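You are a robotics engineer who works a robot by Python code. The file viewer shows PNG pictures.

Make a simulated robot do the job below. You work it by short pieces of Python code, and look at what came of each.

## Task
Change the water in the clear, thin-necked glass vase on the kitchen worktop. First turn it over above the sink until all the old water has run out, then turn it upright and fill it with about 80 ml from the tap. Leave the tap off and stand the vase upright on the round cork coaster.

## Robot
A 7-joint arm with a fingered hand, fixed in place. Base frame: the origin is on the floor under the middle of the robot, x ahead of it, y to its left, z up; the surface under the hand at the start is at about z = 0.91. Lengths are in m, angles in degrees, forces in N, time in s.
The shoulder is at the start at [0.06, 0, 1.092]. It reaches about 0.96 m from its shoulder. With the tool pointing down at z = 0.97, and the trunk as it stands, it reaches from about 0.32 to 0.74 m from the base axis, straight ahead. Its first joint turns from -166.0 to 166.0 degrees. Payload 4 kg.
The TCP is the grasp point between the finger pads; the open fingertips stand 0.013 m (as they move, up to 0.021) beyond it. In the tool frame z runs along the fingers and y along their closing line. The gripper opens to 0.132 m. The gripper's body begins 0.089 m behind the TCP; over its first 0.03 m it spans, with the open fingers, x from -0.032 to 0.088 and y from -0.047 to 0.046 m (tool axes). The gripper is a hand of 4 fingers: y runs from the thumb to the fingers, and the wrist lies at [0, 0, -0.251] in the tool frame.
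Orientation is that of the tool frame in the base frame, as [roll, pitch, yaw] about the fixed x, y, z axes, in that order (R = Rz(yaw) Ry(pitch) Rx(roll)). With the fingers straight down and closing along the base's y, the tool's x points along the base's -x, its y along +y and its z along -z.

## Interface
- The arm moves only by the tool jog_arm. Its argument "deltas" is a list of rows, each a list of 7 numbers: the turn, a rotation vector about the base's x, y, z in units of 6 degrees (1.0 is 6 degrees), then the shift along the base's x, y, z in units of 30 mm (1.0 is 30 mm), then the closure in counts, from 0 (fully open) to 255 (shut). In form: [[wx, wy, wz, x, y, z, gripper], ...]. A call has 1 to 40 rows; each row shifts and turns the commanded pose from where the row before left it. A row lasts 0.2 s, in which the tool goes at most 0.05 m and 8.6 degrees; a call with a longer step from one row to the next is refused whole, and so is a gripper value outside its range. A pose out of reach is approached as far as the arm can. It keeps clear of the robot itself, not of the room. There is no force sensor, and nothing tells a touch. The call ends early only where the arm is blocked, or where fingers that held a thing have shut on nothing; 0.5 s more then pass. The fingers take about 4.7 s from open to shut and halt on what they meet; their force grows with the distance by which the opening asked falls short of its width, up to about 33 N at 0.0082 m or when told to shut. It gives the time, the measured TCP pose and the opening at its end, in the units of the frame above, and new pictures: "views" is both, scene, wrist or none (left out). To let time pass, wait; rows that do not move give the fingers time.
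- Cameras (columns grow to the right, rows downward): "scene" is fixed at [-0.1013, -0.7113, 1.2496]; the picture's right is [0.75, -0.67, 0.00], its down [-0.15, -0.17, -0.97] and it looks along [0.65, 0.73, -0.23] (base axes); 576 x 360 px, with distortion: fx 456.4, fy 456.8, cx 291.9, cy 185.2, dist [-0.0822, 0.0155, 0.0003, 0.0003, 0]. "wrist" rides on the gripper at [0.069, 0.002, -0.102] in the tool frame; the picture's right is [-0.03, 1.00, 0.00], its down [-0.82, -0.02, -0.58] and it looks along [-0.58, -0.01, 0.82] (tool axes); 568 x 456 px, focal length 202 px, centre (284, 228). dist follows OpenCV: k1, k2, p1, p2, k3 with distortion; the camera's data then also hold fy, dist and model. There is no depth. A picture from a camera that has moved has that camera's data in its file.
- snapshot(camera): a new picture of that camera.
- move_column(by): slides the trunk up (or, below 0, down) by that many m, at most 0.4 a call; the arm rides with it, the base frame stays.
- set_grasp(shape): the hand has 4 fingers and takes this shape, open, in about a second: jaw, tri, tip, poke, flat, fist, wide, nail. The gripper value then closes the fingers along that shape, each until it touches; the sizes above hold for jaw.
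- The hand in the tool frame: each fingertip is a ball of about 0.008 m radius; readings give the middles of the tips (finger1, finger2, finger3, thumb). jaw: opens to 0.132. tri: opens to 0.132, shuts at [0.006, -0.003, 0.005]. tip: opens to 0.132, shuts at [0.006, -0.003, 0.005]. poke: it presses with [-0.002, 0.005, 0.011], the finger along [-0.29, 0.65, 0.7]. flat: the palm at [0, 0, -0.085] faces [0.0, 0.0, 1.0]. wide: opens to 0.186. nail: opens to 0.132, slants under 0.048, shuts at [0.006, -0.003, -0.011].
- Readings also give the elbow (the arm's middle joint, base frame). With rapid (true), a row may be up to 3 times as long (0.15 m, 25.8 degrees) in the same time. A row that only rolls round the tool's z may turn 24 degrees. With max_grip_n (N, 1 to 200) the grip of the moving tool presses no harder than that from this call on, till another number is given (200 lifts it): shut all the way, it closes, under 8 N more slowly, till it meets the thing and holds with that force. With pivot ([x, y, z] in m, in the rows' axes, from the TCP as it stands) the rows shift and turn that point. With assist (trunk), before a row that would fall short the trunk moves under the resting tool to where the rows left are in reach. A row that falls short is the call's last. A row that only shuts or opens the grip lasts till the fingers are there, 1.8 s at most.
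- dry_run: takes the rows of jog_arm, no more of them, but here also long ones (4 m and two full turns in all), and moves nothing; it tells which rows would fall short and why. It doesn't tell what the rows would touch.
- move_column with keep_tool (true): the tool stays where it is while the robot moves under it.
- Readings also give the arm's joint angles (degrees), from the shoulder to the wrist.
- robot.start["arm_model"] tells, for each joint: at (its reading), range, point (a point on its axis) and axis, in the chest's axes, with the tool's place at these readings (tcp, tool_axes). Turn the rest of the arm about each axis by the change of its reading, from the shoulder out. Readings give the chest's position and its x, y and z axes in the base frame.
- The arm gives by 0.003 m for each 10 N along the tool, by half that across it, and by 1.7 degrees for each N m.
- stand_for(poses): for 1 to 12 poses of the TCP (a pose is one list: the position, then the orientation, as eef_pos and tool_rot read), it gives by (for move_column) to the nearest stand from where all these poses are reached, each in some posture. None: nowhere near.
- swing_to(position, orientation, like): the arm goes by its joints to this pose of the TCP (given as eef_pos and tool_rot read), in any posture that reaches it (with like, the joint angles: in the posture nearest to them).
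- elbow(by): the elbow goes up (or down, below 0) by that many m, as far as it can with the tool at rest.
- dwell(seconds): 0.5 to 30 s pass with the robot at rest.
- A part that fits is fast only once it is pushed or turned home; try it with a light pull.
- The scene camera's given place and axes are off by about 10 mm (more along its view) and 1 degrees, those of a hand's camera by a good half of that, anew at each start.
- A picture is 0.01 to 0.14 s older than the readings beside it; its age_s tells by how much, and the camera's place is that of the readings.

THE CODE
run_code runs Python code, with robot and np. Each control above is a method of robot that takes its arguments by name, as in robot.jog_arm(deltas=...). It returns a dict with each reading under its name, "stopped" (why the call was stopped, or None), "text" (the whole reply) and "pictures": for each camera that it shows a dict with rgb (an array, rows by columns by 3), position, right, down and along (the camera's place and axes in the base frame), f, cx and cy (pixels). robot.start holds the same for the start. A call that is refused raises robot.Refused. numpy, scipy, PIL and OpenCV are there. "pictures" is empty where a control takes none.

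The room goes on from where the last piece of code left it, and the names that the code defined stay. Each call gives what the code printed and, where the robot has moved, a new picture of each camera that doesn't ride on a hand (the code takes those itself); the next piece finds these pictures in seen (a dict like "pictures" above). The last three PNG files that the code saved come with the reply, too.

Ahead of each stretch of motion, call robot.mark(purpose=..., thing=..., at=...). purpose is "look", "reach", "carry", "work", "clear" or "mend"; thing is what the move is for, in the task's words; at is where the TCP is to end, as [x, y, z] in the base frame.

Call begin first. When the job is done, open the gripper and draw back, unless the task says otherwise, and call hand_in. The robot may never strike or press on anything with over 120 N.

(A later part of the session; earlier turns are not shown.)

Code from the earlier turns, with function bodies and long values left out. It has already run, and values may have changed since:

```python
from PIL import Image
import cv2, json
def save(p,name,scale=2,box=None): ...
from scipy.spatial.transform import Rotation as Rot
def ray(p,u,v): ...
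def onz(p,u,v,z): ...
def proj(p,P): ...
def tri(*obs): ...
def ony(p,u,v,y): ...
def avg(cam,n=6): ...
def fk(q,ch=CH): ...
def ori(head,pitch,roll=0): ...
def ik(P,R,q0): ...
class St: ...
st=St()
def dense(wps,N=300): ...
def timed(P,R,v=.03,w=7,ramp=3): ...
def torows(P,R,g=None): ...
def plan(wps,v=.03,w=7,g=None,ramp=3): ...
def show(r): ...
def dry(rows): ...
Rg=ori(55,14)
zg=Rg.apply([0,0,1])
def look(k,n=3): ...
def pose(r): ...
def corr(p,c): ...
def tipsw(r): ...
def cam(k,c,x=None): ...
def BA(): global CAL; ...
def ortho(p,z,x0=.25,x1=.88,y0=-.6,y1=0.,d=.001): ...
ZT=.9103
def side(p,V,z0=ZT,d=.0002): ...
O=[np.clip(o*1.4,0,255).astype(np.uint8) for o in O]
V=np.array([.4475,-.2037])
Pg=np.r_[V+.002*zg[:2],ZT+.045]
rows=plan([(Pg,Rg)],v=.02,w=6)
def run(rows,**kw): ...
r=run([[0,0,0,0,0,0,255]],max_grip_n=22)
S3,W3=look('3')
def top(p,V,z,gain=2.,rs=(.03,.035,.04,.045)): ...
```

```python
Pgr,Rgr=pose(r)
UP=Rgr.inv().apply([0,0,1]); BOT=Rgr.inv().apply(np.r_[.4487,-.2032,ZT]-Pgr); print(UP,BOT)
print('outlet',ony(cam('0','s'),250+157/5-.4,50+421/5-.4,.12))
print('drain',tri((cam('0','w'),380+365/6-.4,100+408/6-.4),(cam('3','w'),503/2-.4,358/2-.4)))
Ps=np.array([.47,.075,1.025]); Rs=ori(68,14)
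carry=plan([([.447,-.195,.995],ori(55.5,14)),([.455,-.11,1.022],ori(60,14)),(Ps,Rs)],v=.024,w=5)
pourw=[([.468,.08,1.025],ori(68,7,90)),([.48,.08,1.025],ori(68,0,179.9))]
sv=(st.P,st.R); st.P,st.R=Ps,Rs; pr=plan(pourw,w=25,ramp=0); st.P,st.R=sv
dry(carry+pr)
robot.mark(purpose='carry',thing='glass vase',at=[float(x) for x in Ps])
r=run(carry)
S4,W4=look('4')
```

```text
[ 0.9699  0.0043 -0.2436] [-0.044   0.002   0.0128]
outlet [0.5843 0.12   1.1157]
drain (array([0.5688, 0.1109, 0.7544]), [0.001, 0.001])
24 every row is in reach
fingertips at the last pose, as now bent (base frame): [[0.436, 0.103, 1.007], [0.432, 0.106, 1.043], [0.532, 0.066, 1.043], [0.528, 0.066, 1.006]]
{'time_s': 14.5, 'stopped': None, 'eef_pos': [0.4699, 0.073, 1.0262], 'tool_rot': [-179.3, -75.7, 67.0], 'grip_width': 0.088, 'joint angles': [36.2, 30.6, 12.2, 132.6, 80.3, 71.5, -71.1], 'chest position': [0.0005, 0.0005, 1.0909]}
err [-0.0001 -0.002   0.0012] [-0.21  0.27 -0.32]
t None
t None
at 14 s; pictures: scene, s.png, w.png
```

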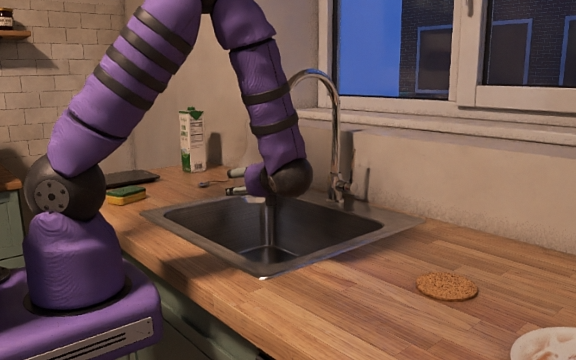

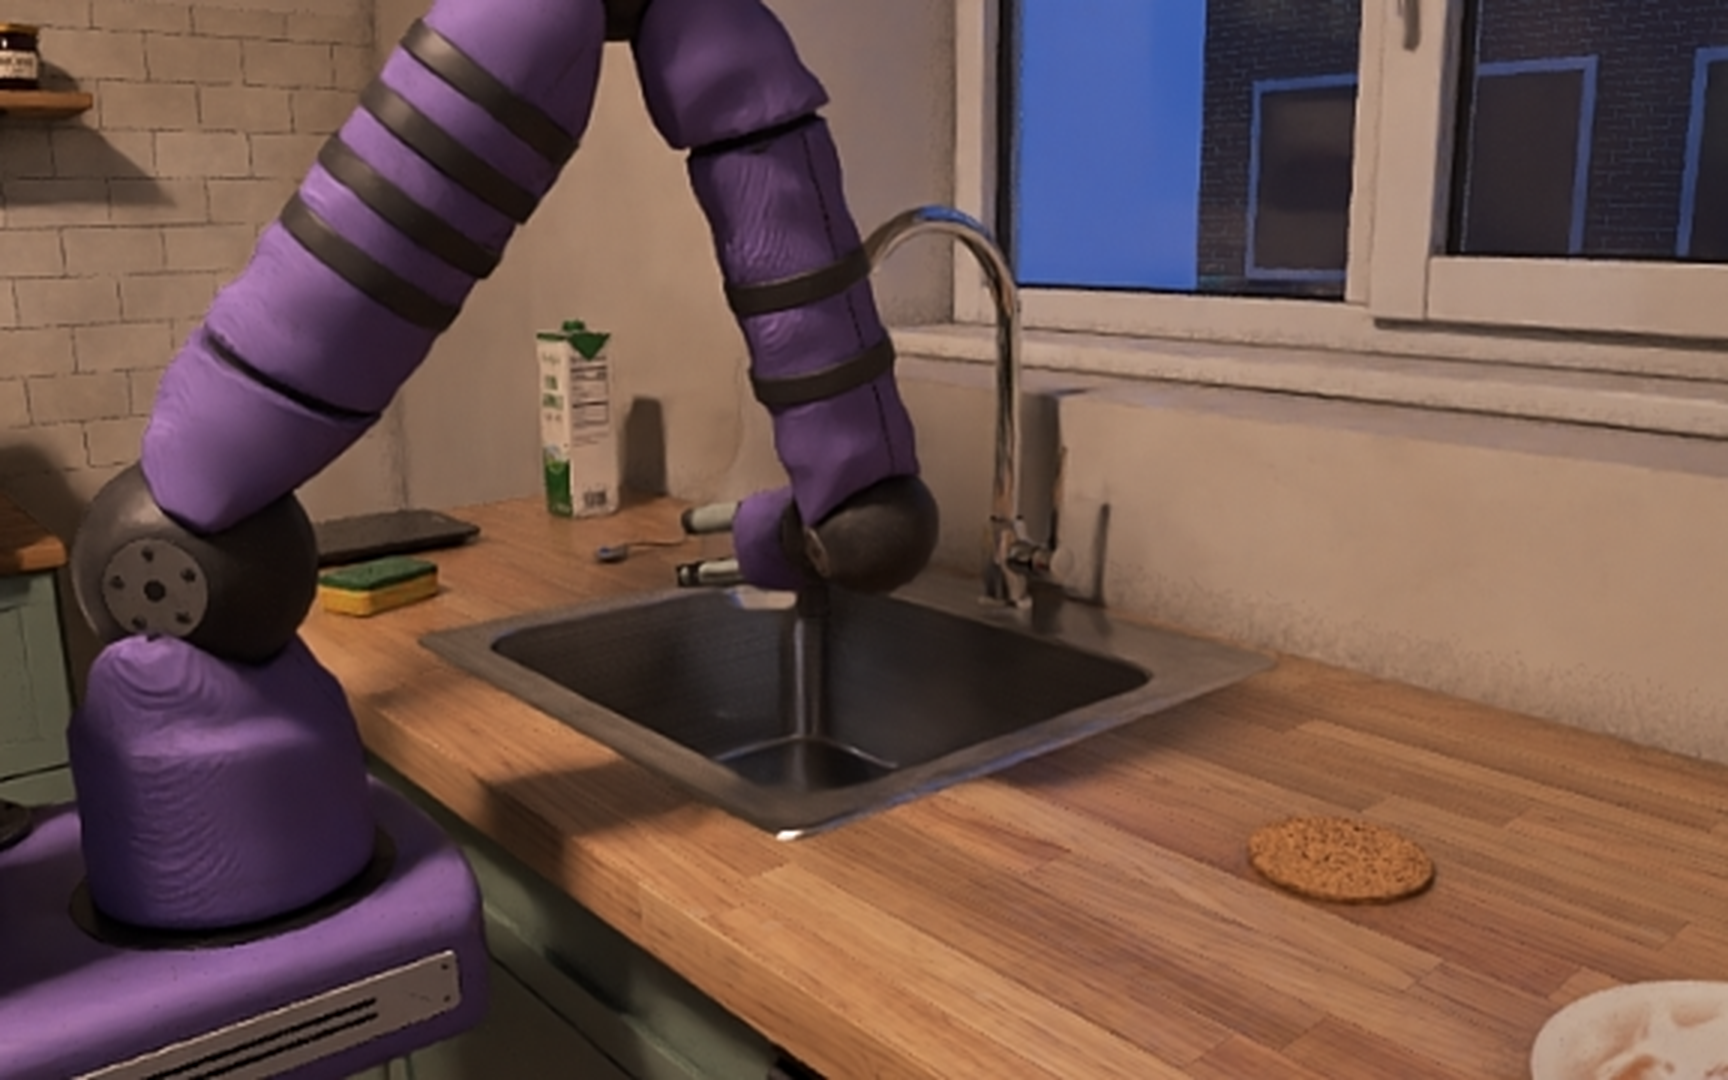

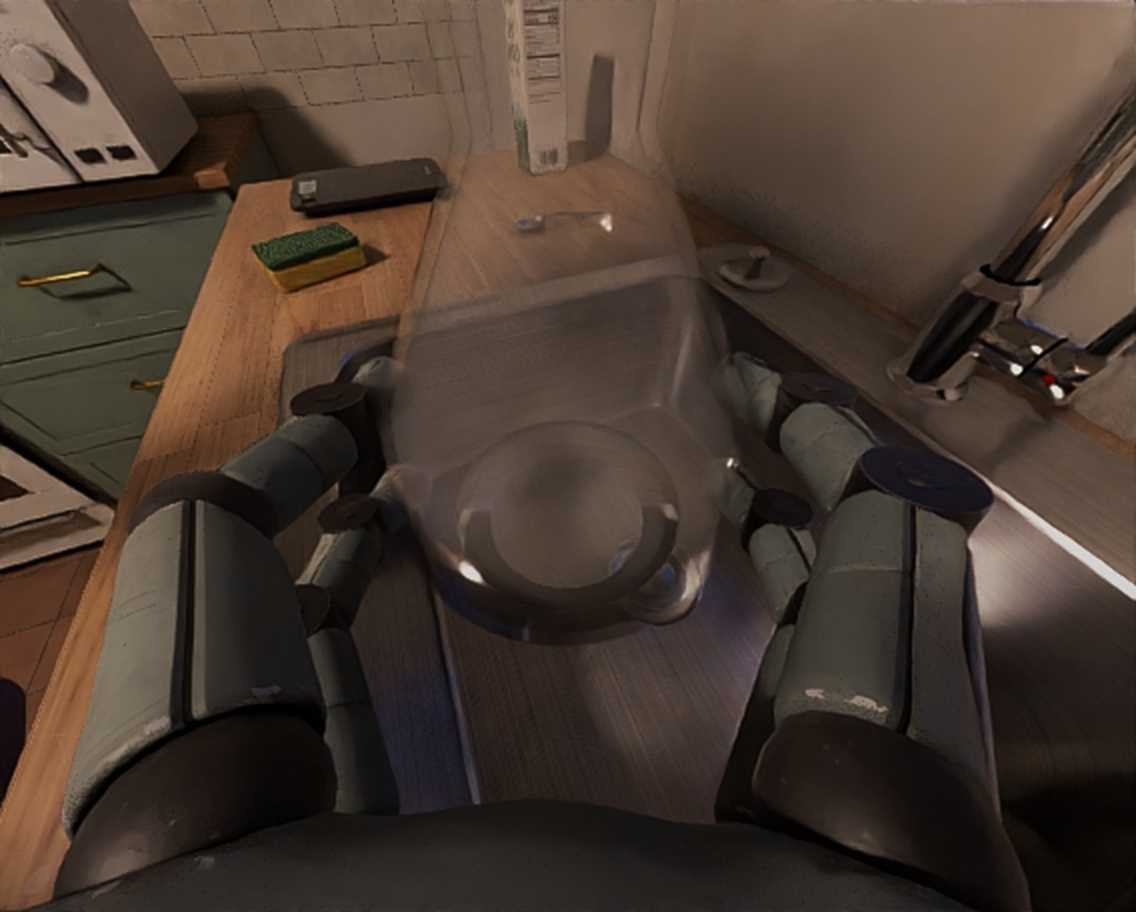

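```python
steps=[3,6,8,8,8,8,8,8,8,8,8,8,7,6,5,5,5,5,5,5,6,7,8,8,8,6,3,2]
print(sum(steps)); ang=np.cumsum(steps)*180/sum(steps)
def pourpose(a): return np.array([np.interp(a,[0,90,180],[.47,.468,.48]),np.interp(a,[0,90,180],[.075,.085,.08]),1.025]),ori(68,14*(1-a/180),a)
PP=[pourpose(a) for a in ang]
rows=torows([p for p,_ in PP],[q for _,q in PP])
for a,(p,q) in list(zip(ang,PP))[::3]: print(round(a),p+q.apply(BOT+.182*UP),round(np.degrees(np.arccos(q.apply(UP)[2]))))
robot.mark(purpose='work',thing='glass vase: pour the old water into the sink',at=[.48,.08,1.025])
r=run(rows+[[0,0,0,0,0,0,255]]*8)
S5,W5=look('5')
```

```text
180
3 [0.4793 0.0724 1.1609] 3
25 [0.5215 0.0503 1.1479] 25
49 [0.5573 0.0274 1.114 ] 48
73 [0.5769 0.0112 1.0652] 72
96 [0.5783 0.0046 1.012 ] 94
112 [0.5703 0.0046 0.9759] 110
127 [0.5555 0.0093 0.9455] 125
145 [0.5299 0.0203 0.9165] 142
169 [0.4869 0.0411 0.8949] 162
180 [0.4656 0.0518 0.8925] 166
{'time_s': 21.8, 'stopped': None, 'eef_pos': [0.4803, 0.0795, 1.0259], 'tool_rot': [-48.4, 89.7, 19.6], 'grip_width': 0.0869, 'joint angles': [33.7, 41.4, 9.8, 129.9, 84.8, 84.5, 99.4], 'chest position': [0.0005, 0.0005, 1.0909]}
err [ 0.0003 -0.0005  0.0009] [ 0.1  -0.28 -0.  ]
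t None
t None
at 22 s; pictures: scene, s.png, w.png
```

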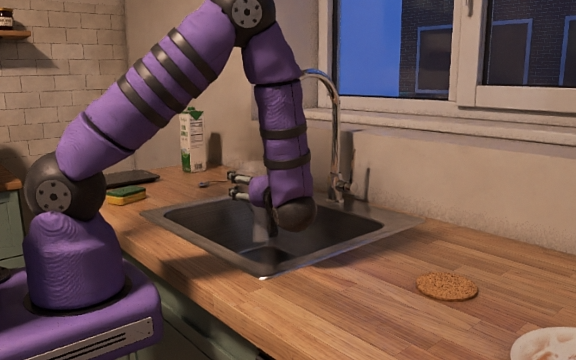

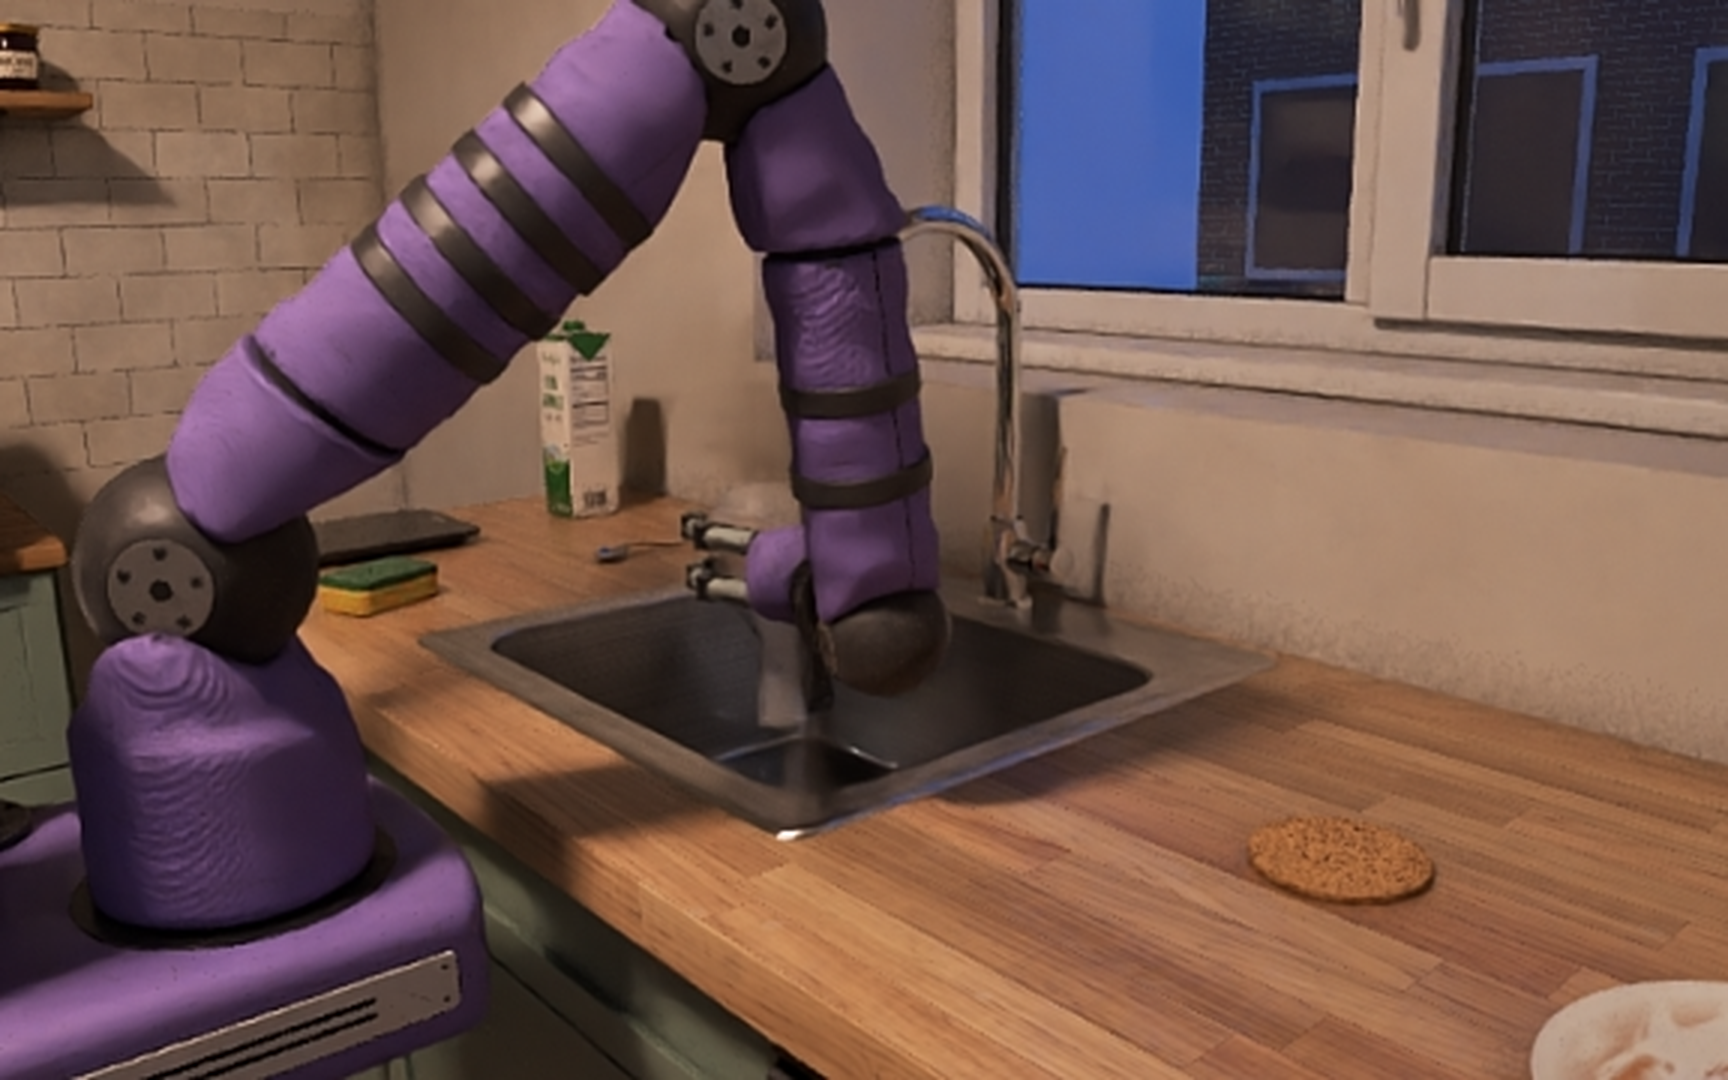

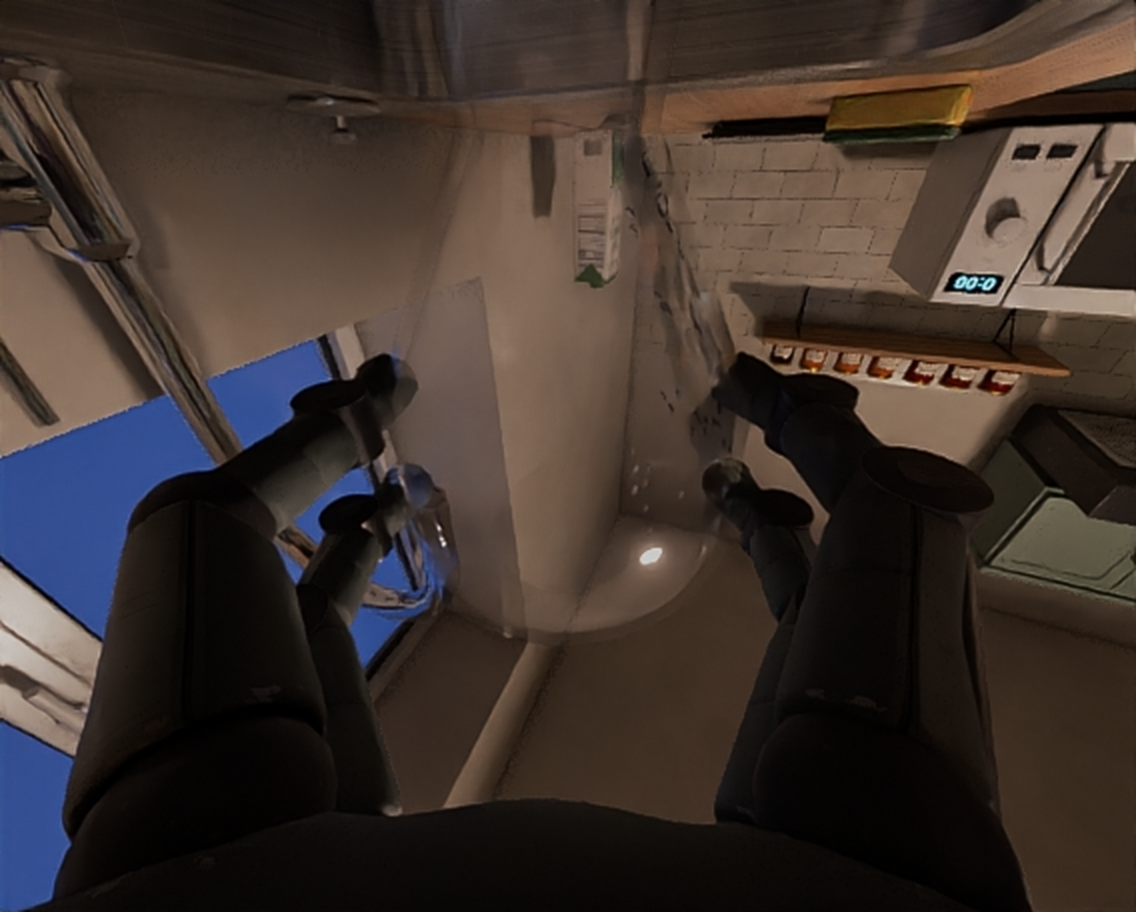

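```python
r=robot.dwell(seconds=2.5); st.last=r; show(r)
S6,W6=look('6')
def crop(p,box,sc,gain=1.): return np.array(Image.fromarray(np.clip(p['rgb']*gain,0,255).astype(np.uint8)).crop(box).resize(((box[2]-box[0])*sc,(box[3]-box[1])*sc),Image.LANCZOS))
Image.fromarray(np.hstack([crop(p,(170,0,390,330),4,1.8) for p in (W5,W6)])).save('w.png')
Image.fromarray(np.hstack([crop(p,(215,150,325,280),7,1.6) for p in (S5,S6)])).save('s.png')
Image.fromarray(crop(W6,(0,0,250,320),4,1.8)).save('wc.png')
```

```text
{'time_s': 24.3, 'stopped': None, 'eef_pos': [0.4802, 0.0795, 1.0259], 'tool_rot': [-48.5, 89.7, 19.5], 'grip_width': 0.0869, 'joint angles': [33.7, 41.4, 9.8, 129.9, 84.8, 84.5, 99.4], 'chest position': [0.0005, 0.0005, 1.0909]}
t None
t None
at 24 s; pictures: scene, w.png, s.png, wc.png
```

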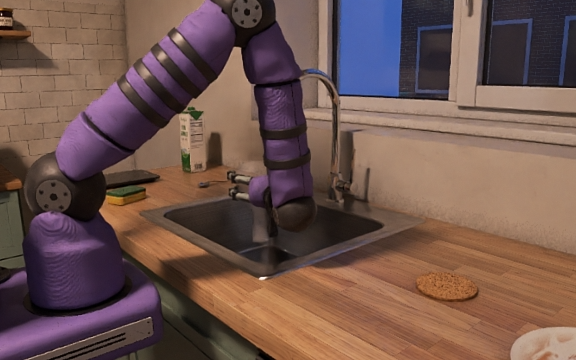

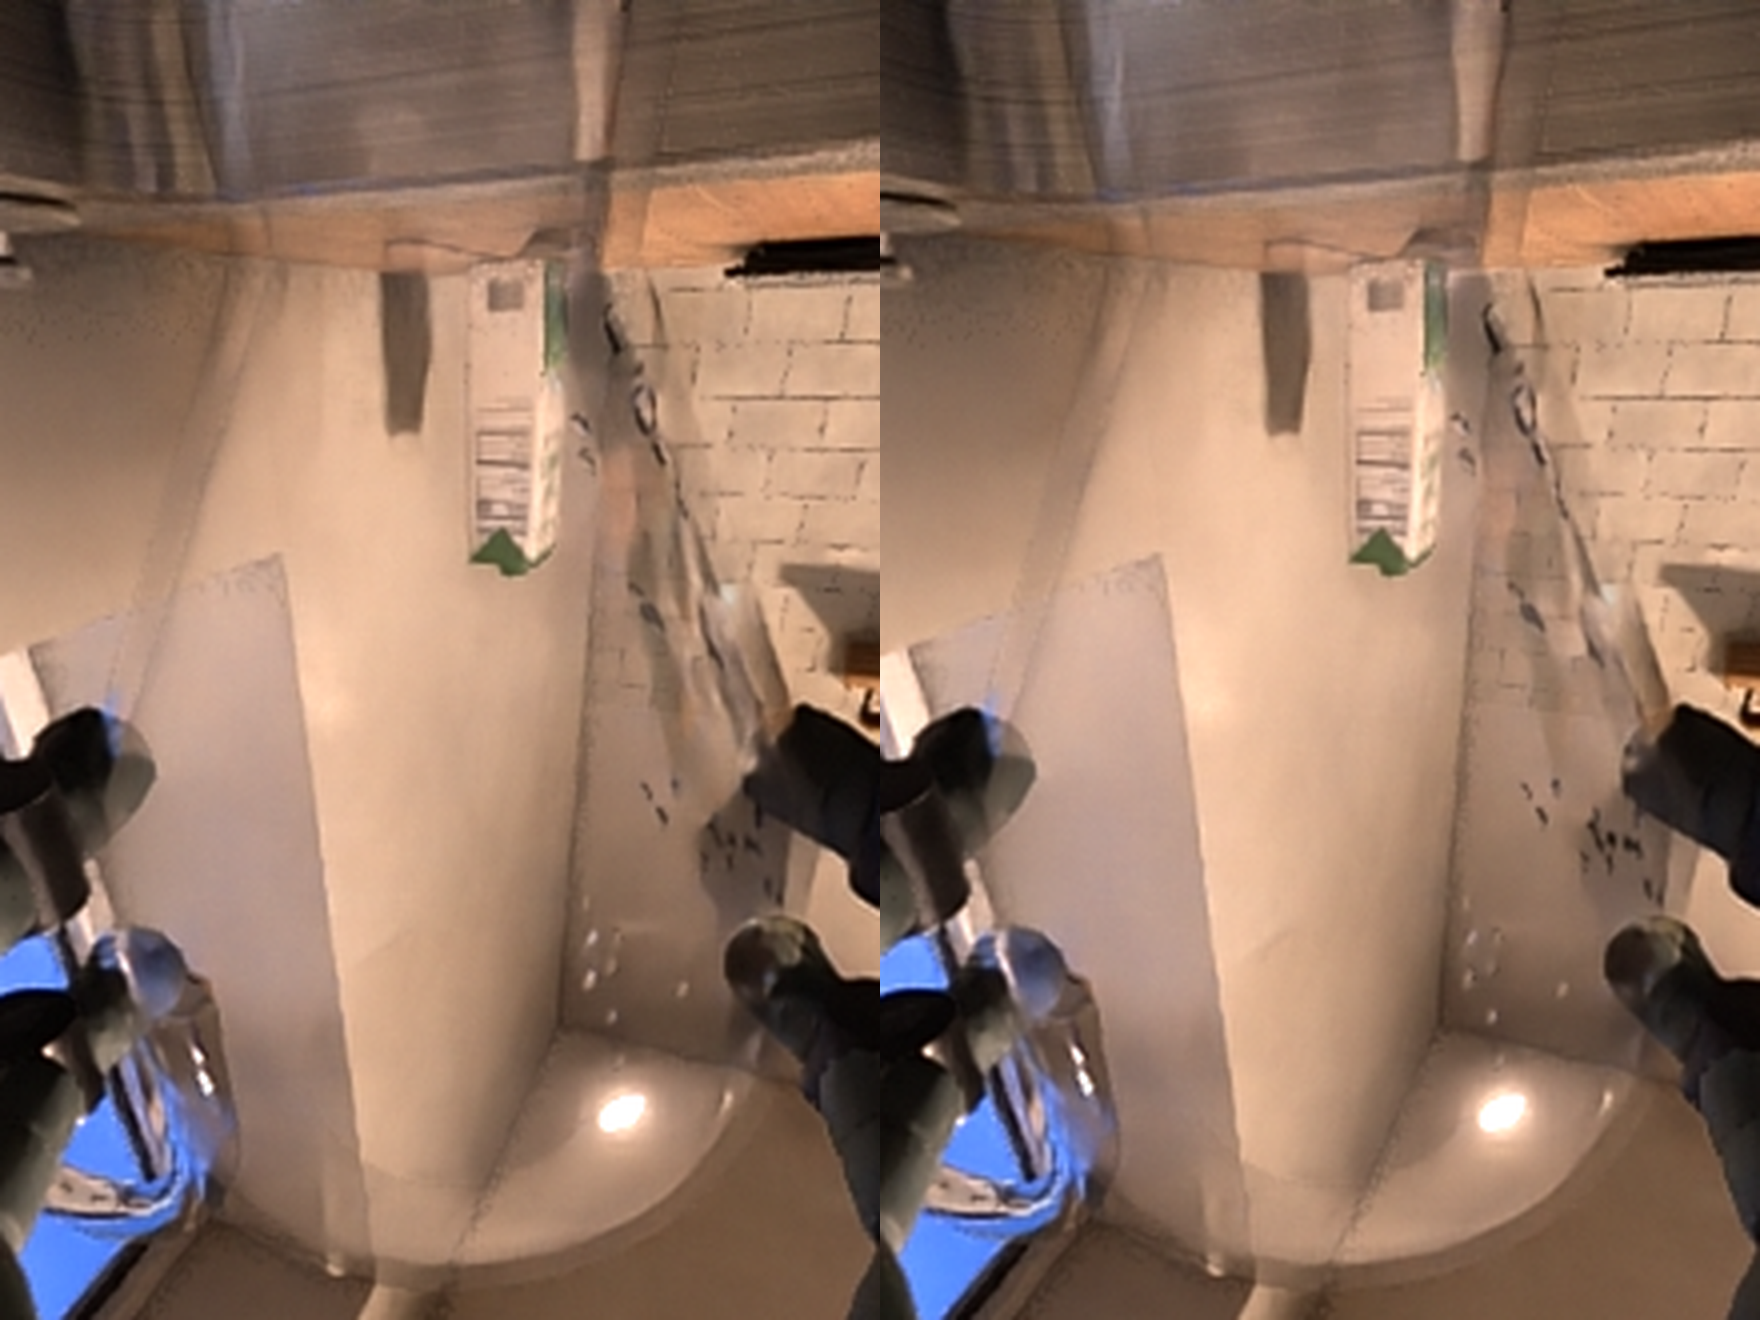

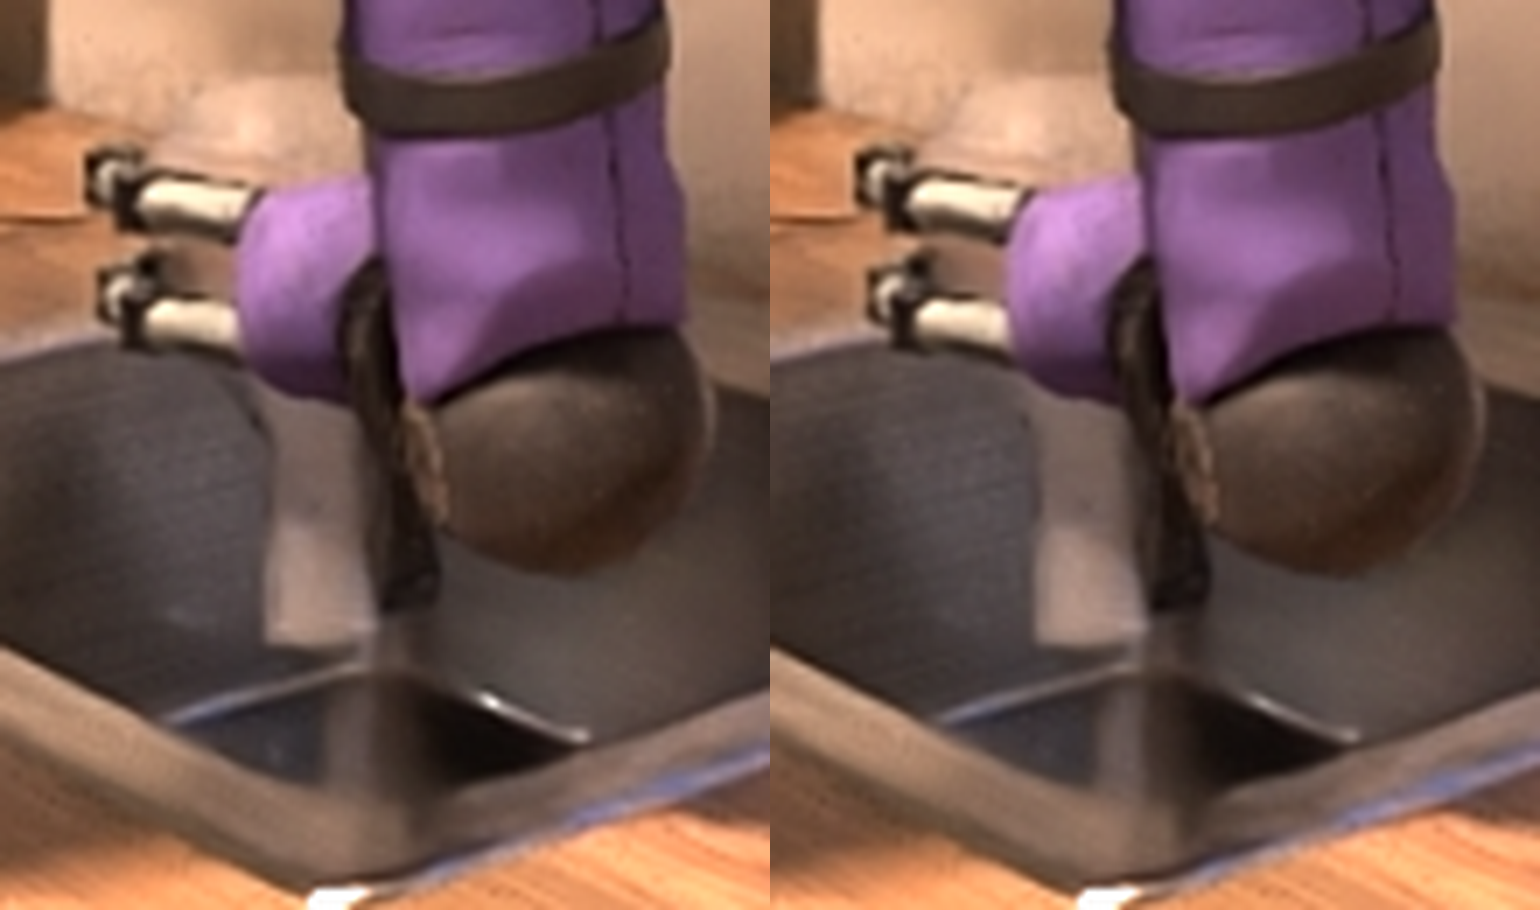

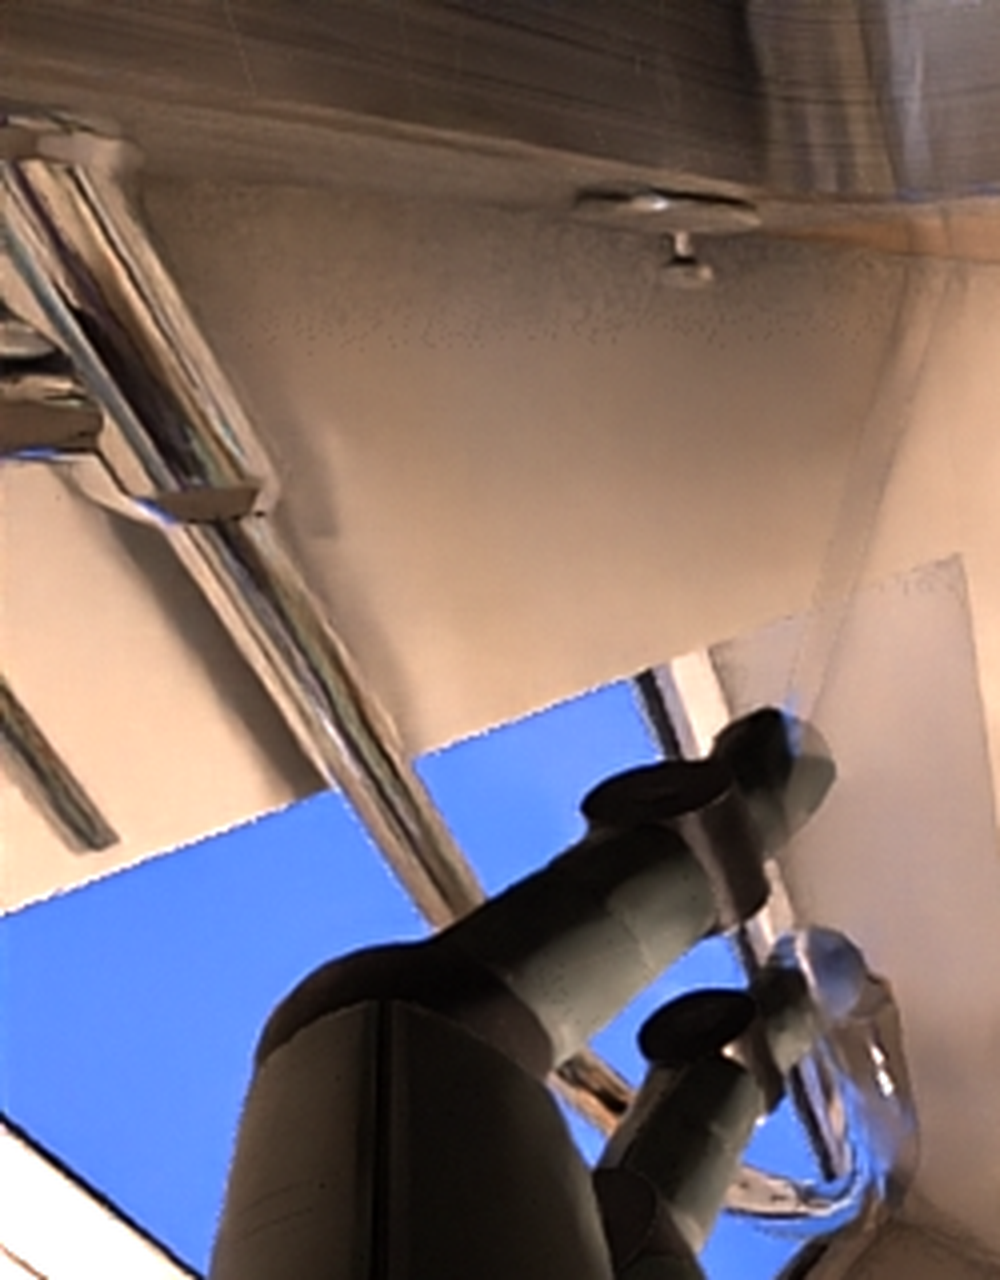

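```python
r=robot.dwell(seconds=4); st.last=r
S7,W7=look('7')
Image.fromarray(np.hstack([crop(p,(290,0,390,260),5,1.8) for p in (W5,W6,W7)])).save('w.png')
Image.fromarray(crop(W4,(430,30,568,220),7,1.8)).save('wc.png')
Image.fromarray(crop(S7,(315,135,380,215),14,1.6)).save('s.png')
def T(*o): return tri(*[(cam(k,c),u-.4,v-.4) for k,c,u,v in o])
print('lever tip',T(('6','w',100/4,845/4),('0','s',320+487/14,135+198/14)))
print('body top',T(('6','w',215/4,515/4),('4','w',1012/2,274/2),('1','w',190+630/5,232/5),('0','s',320+200/14,135+530/14)))
print('plug knob',T(('6','w',687/4,272/4),('4','w',758/2,252/2),('0','s',250+192/5,50+665/5)))
for y in (.10,.11,.12):
    o=ony(cam('0','s'),250+157/5-.4,50+421/5-.4,y); print(o,(proj(cam('6','w'),[o,o+[0,0,.04]])+.4)*4)
```

```text
t None
t None
lever tip (array([0.7799, 0.0574, 1.0655]), [0.0003, 0.0003])
body top (array([0.7746, 0.1207, 0.995 ]), [0.0023, 0.0054, 0.0011, 0.0031])
plug knob (array([0.7814, 0.3207, 0.9315]), [0.0022, 0.0023, 0.0039])
[0.5677 0.1    1.119 ] [[ 870.7361 1085.77  ]
 [ 898.6306 1178.1656]]
[0.576  0.11   1.1173] [[ 867.68   1048.4504]
 [ 894.8376 1140.9369]]
[0.5843 0.12   1.1157] [[ 864.8611 1014.0277]
 [ 891.3125 1106.3385]]
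at 28 s; pictures: scene, w.png, wc.png, s.png
```

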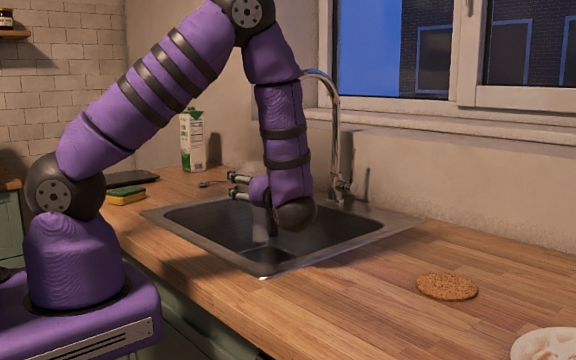

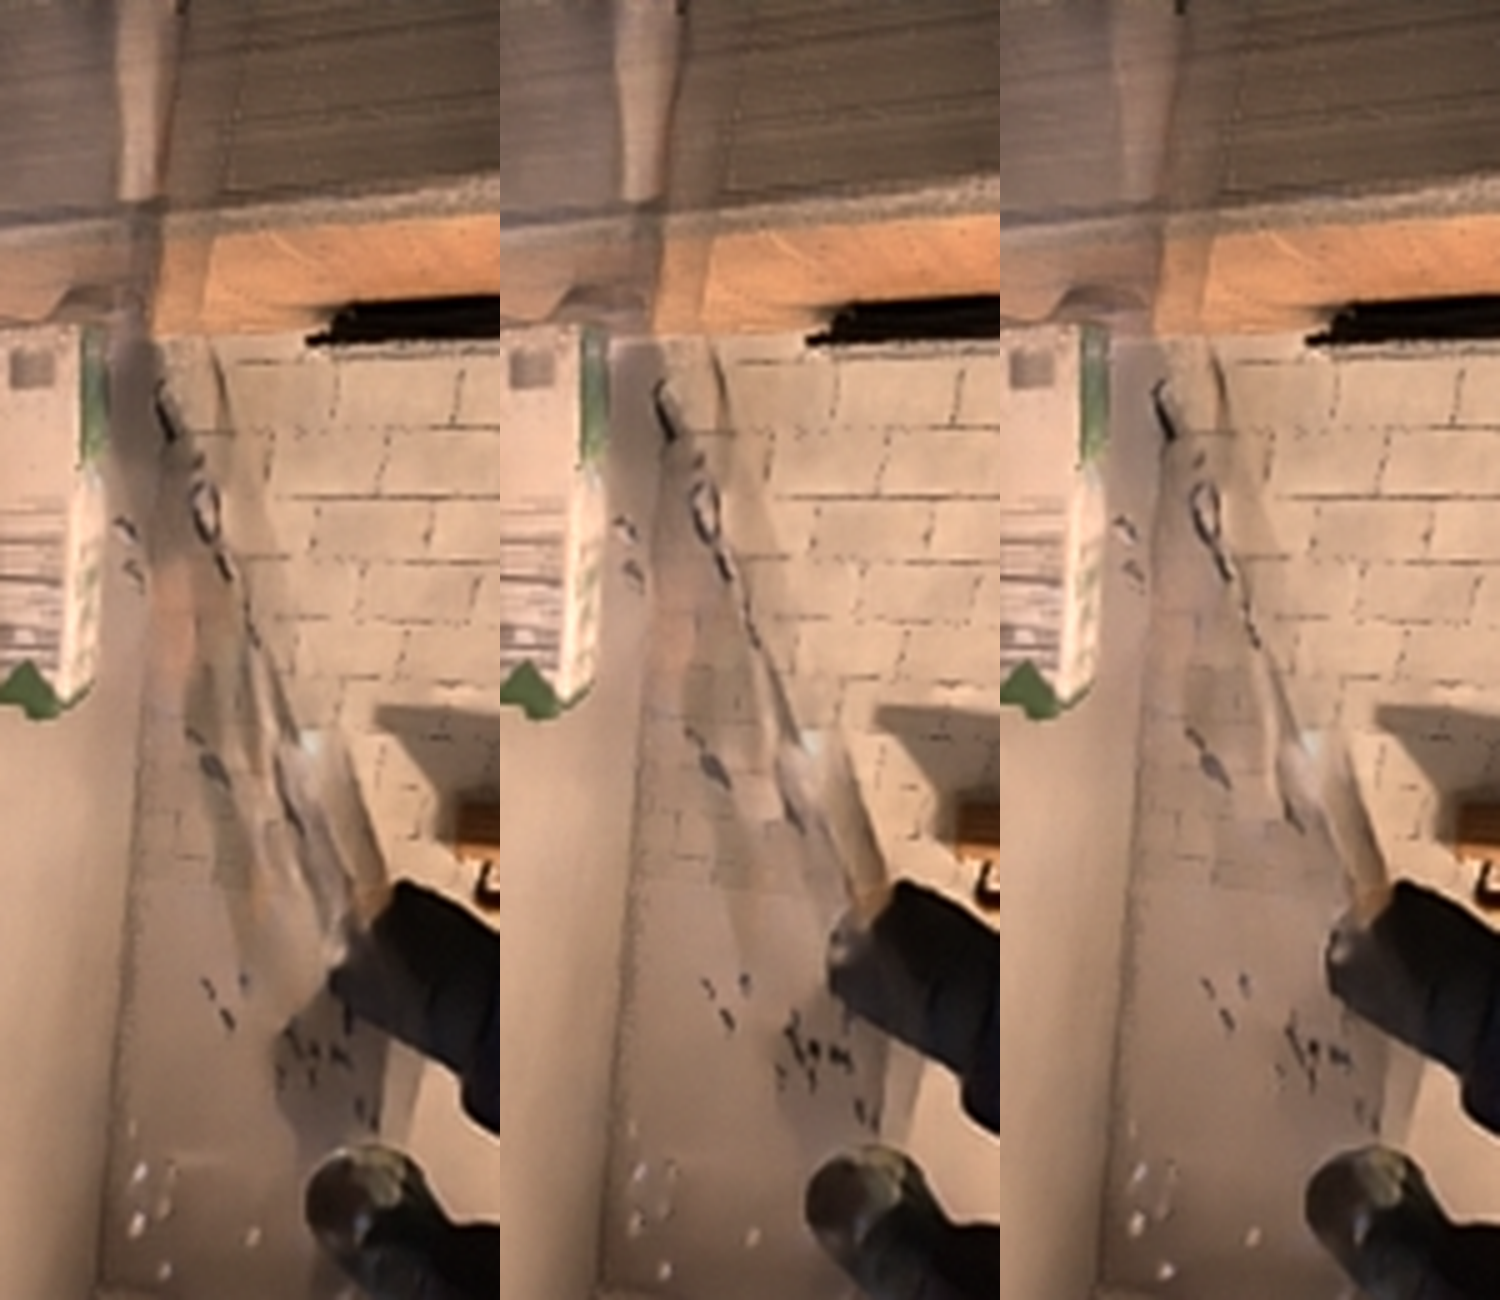

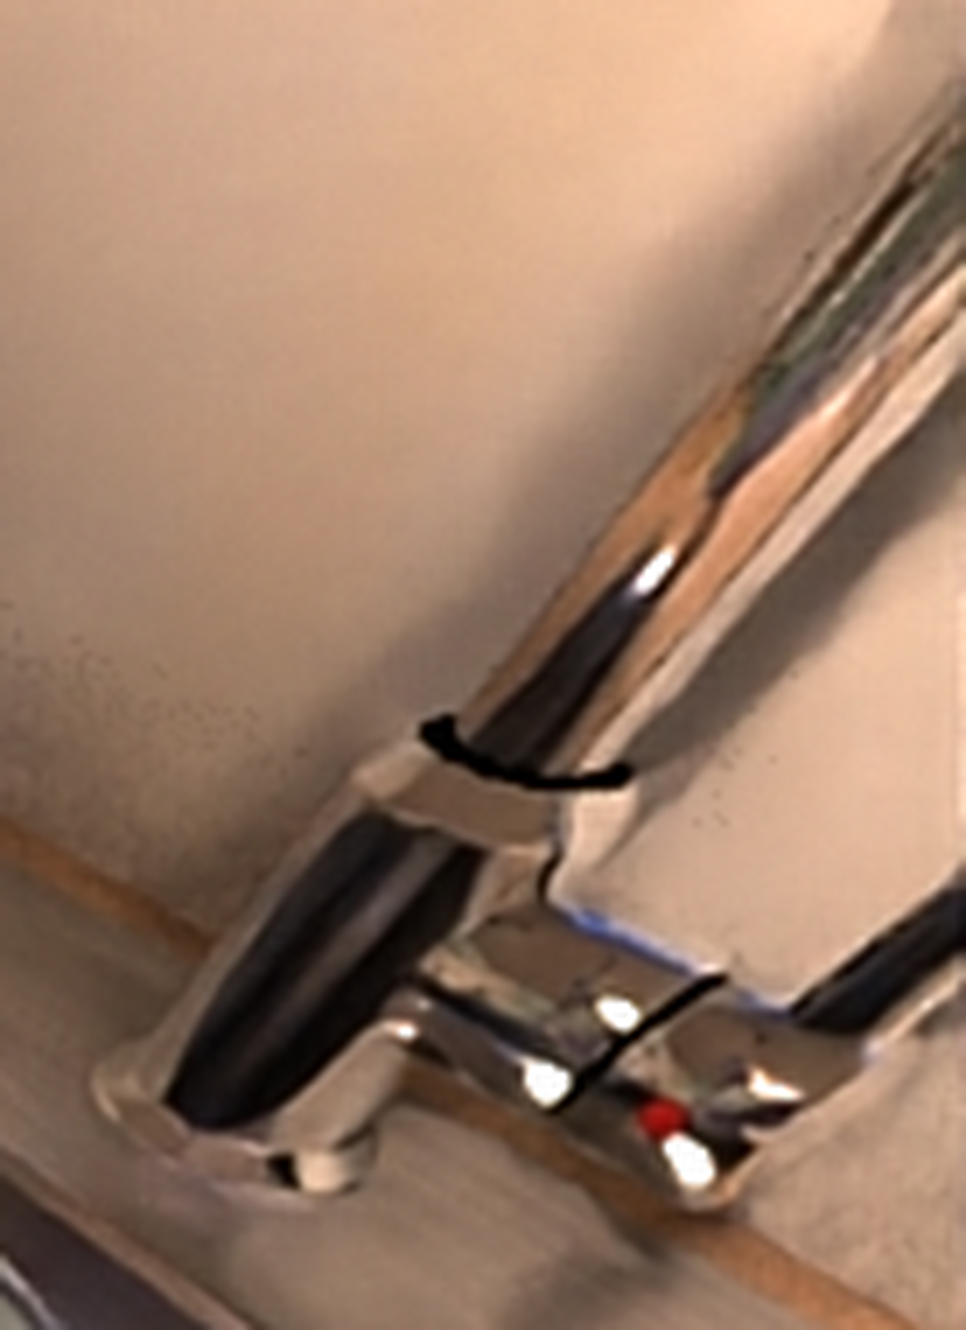

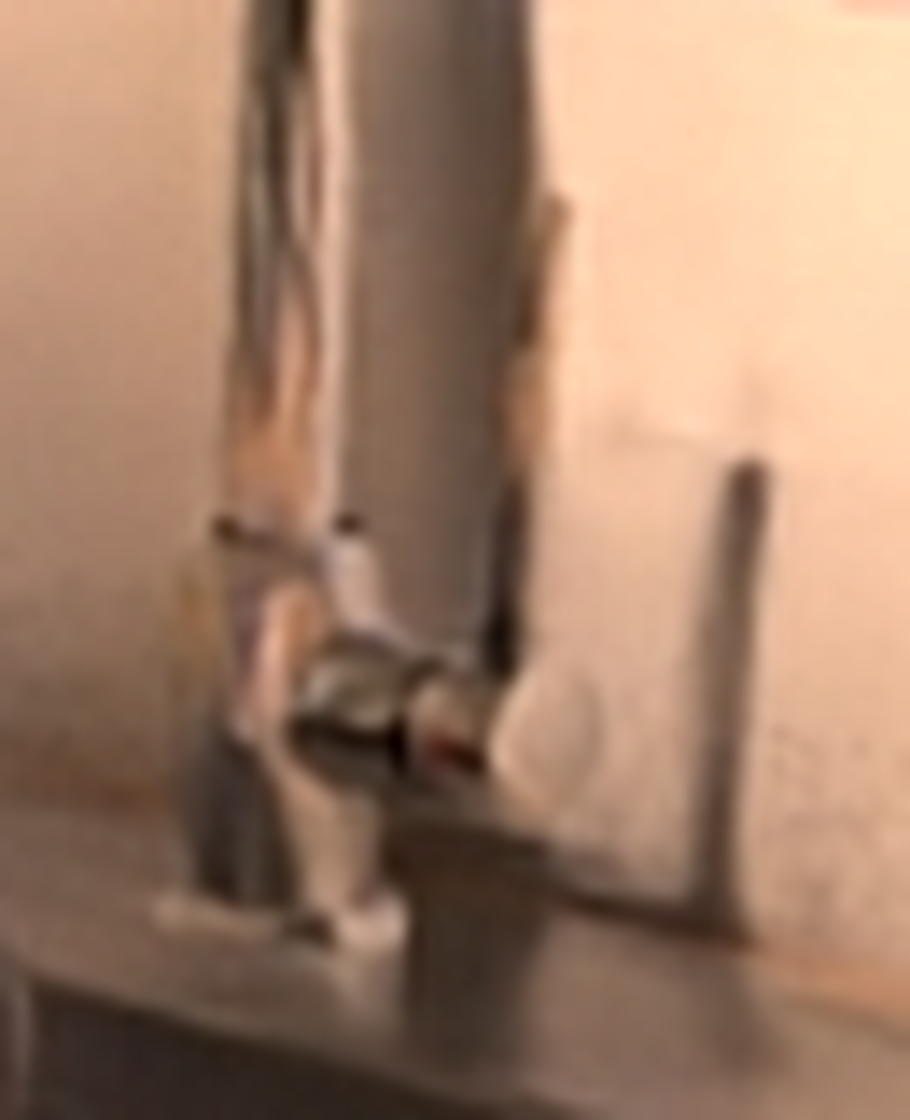

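```python
def headR(h): return Rot.from_euler('z',h-55,degrees=True)*Rgr
Pd=np.array([.58,-.215,.9553]); Rd=headR(45)
rows=plan([pourpose(100),([.485,.0,1.025],ori(63,12,40)),([.555,-.17,1.012],headR(48)),(Pd+[0,0,.008],Rd)],v=.026,w=8.2,ramp=2)
dry(rows)
robot.mark(purpose='carry',thing='glass vase: upright and down beside the sink, to free the hand for the tap',at=[float(x) for x in Pd])
r=run(rows)
S8,W8=look('8')
Image.fromarray(np.hstack([crop(p,(170,0,390,330),4,1.8) for p in (W3,W8)])).save('wc.png')
```

```text
29 every row is in reach
fingertips at the last pose, as now bent (base frame): [[0.623, -0.244, 0.98], [0.62, -0.252, 0.944], [0.545, -0.178, 0.944], [0.553, -0.174, 0.981]]
{'time_s': 34.6, 'stopped': None, 'eef_pos': [0.5828, -0.216, 0.9621], 'tool_rot': [179.5, -75.6, 45.4], 'grip_width': 0.0869, 'joint angles': [50.8, 52.6, 4.1, 95.5, 77.7, 76.9, -57.1], 'chest position': [0.0005, 0.0003, 1.091]}
err [ 0.0028 -0.001  -0.0012] [-0.13  0.3  -0.22]
t None
t None
at 35 s; pictures: scene, s.png, w.png, wc.png
```

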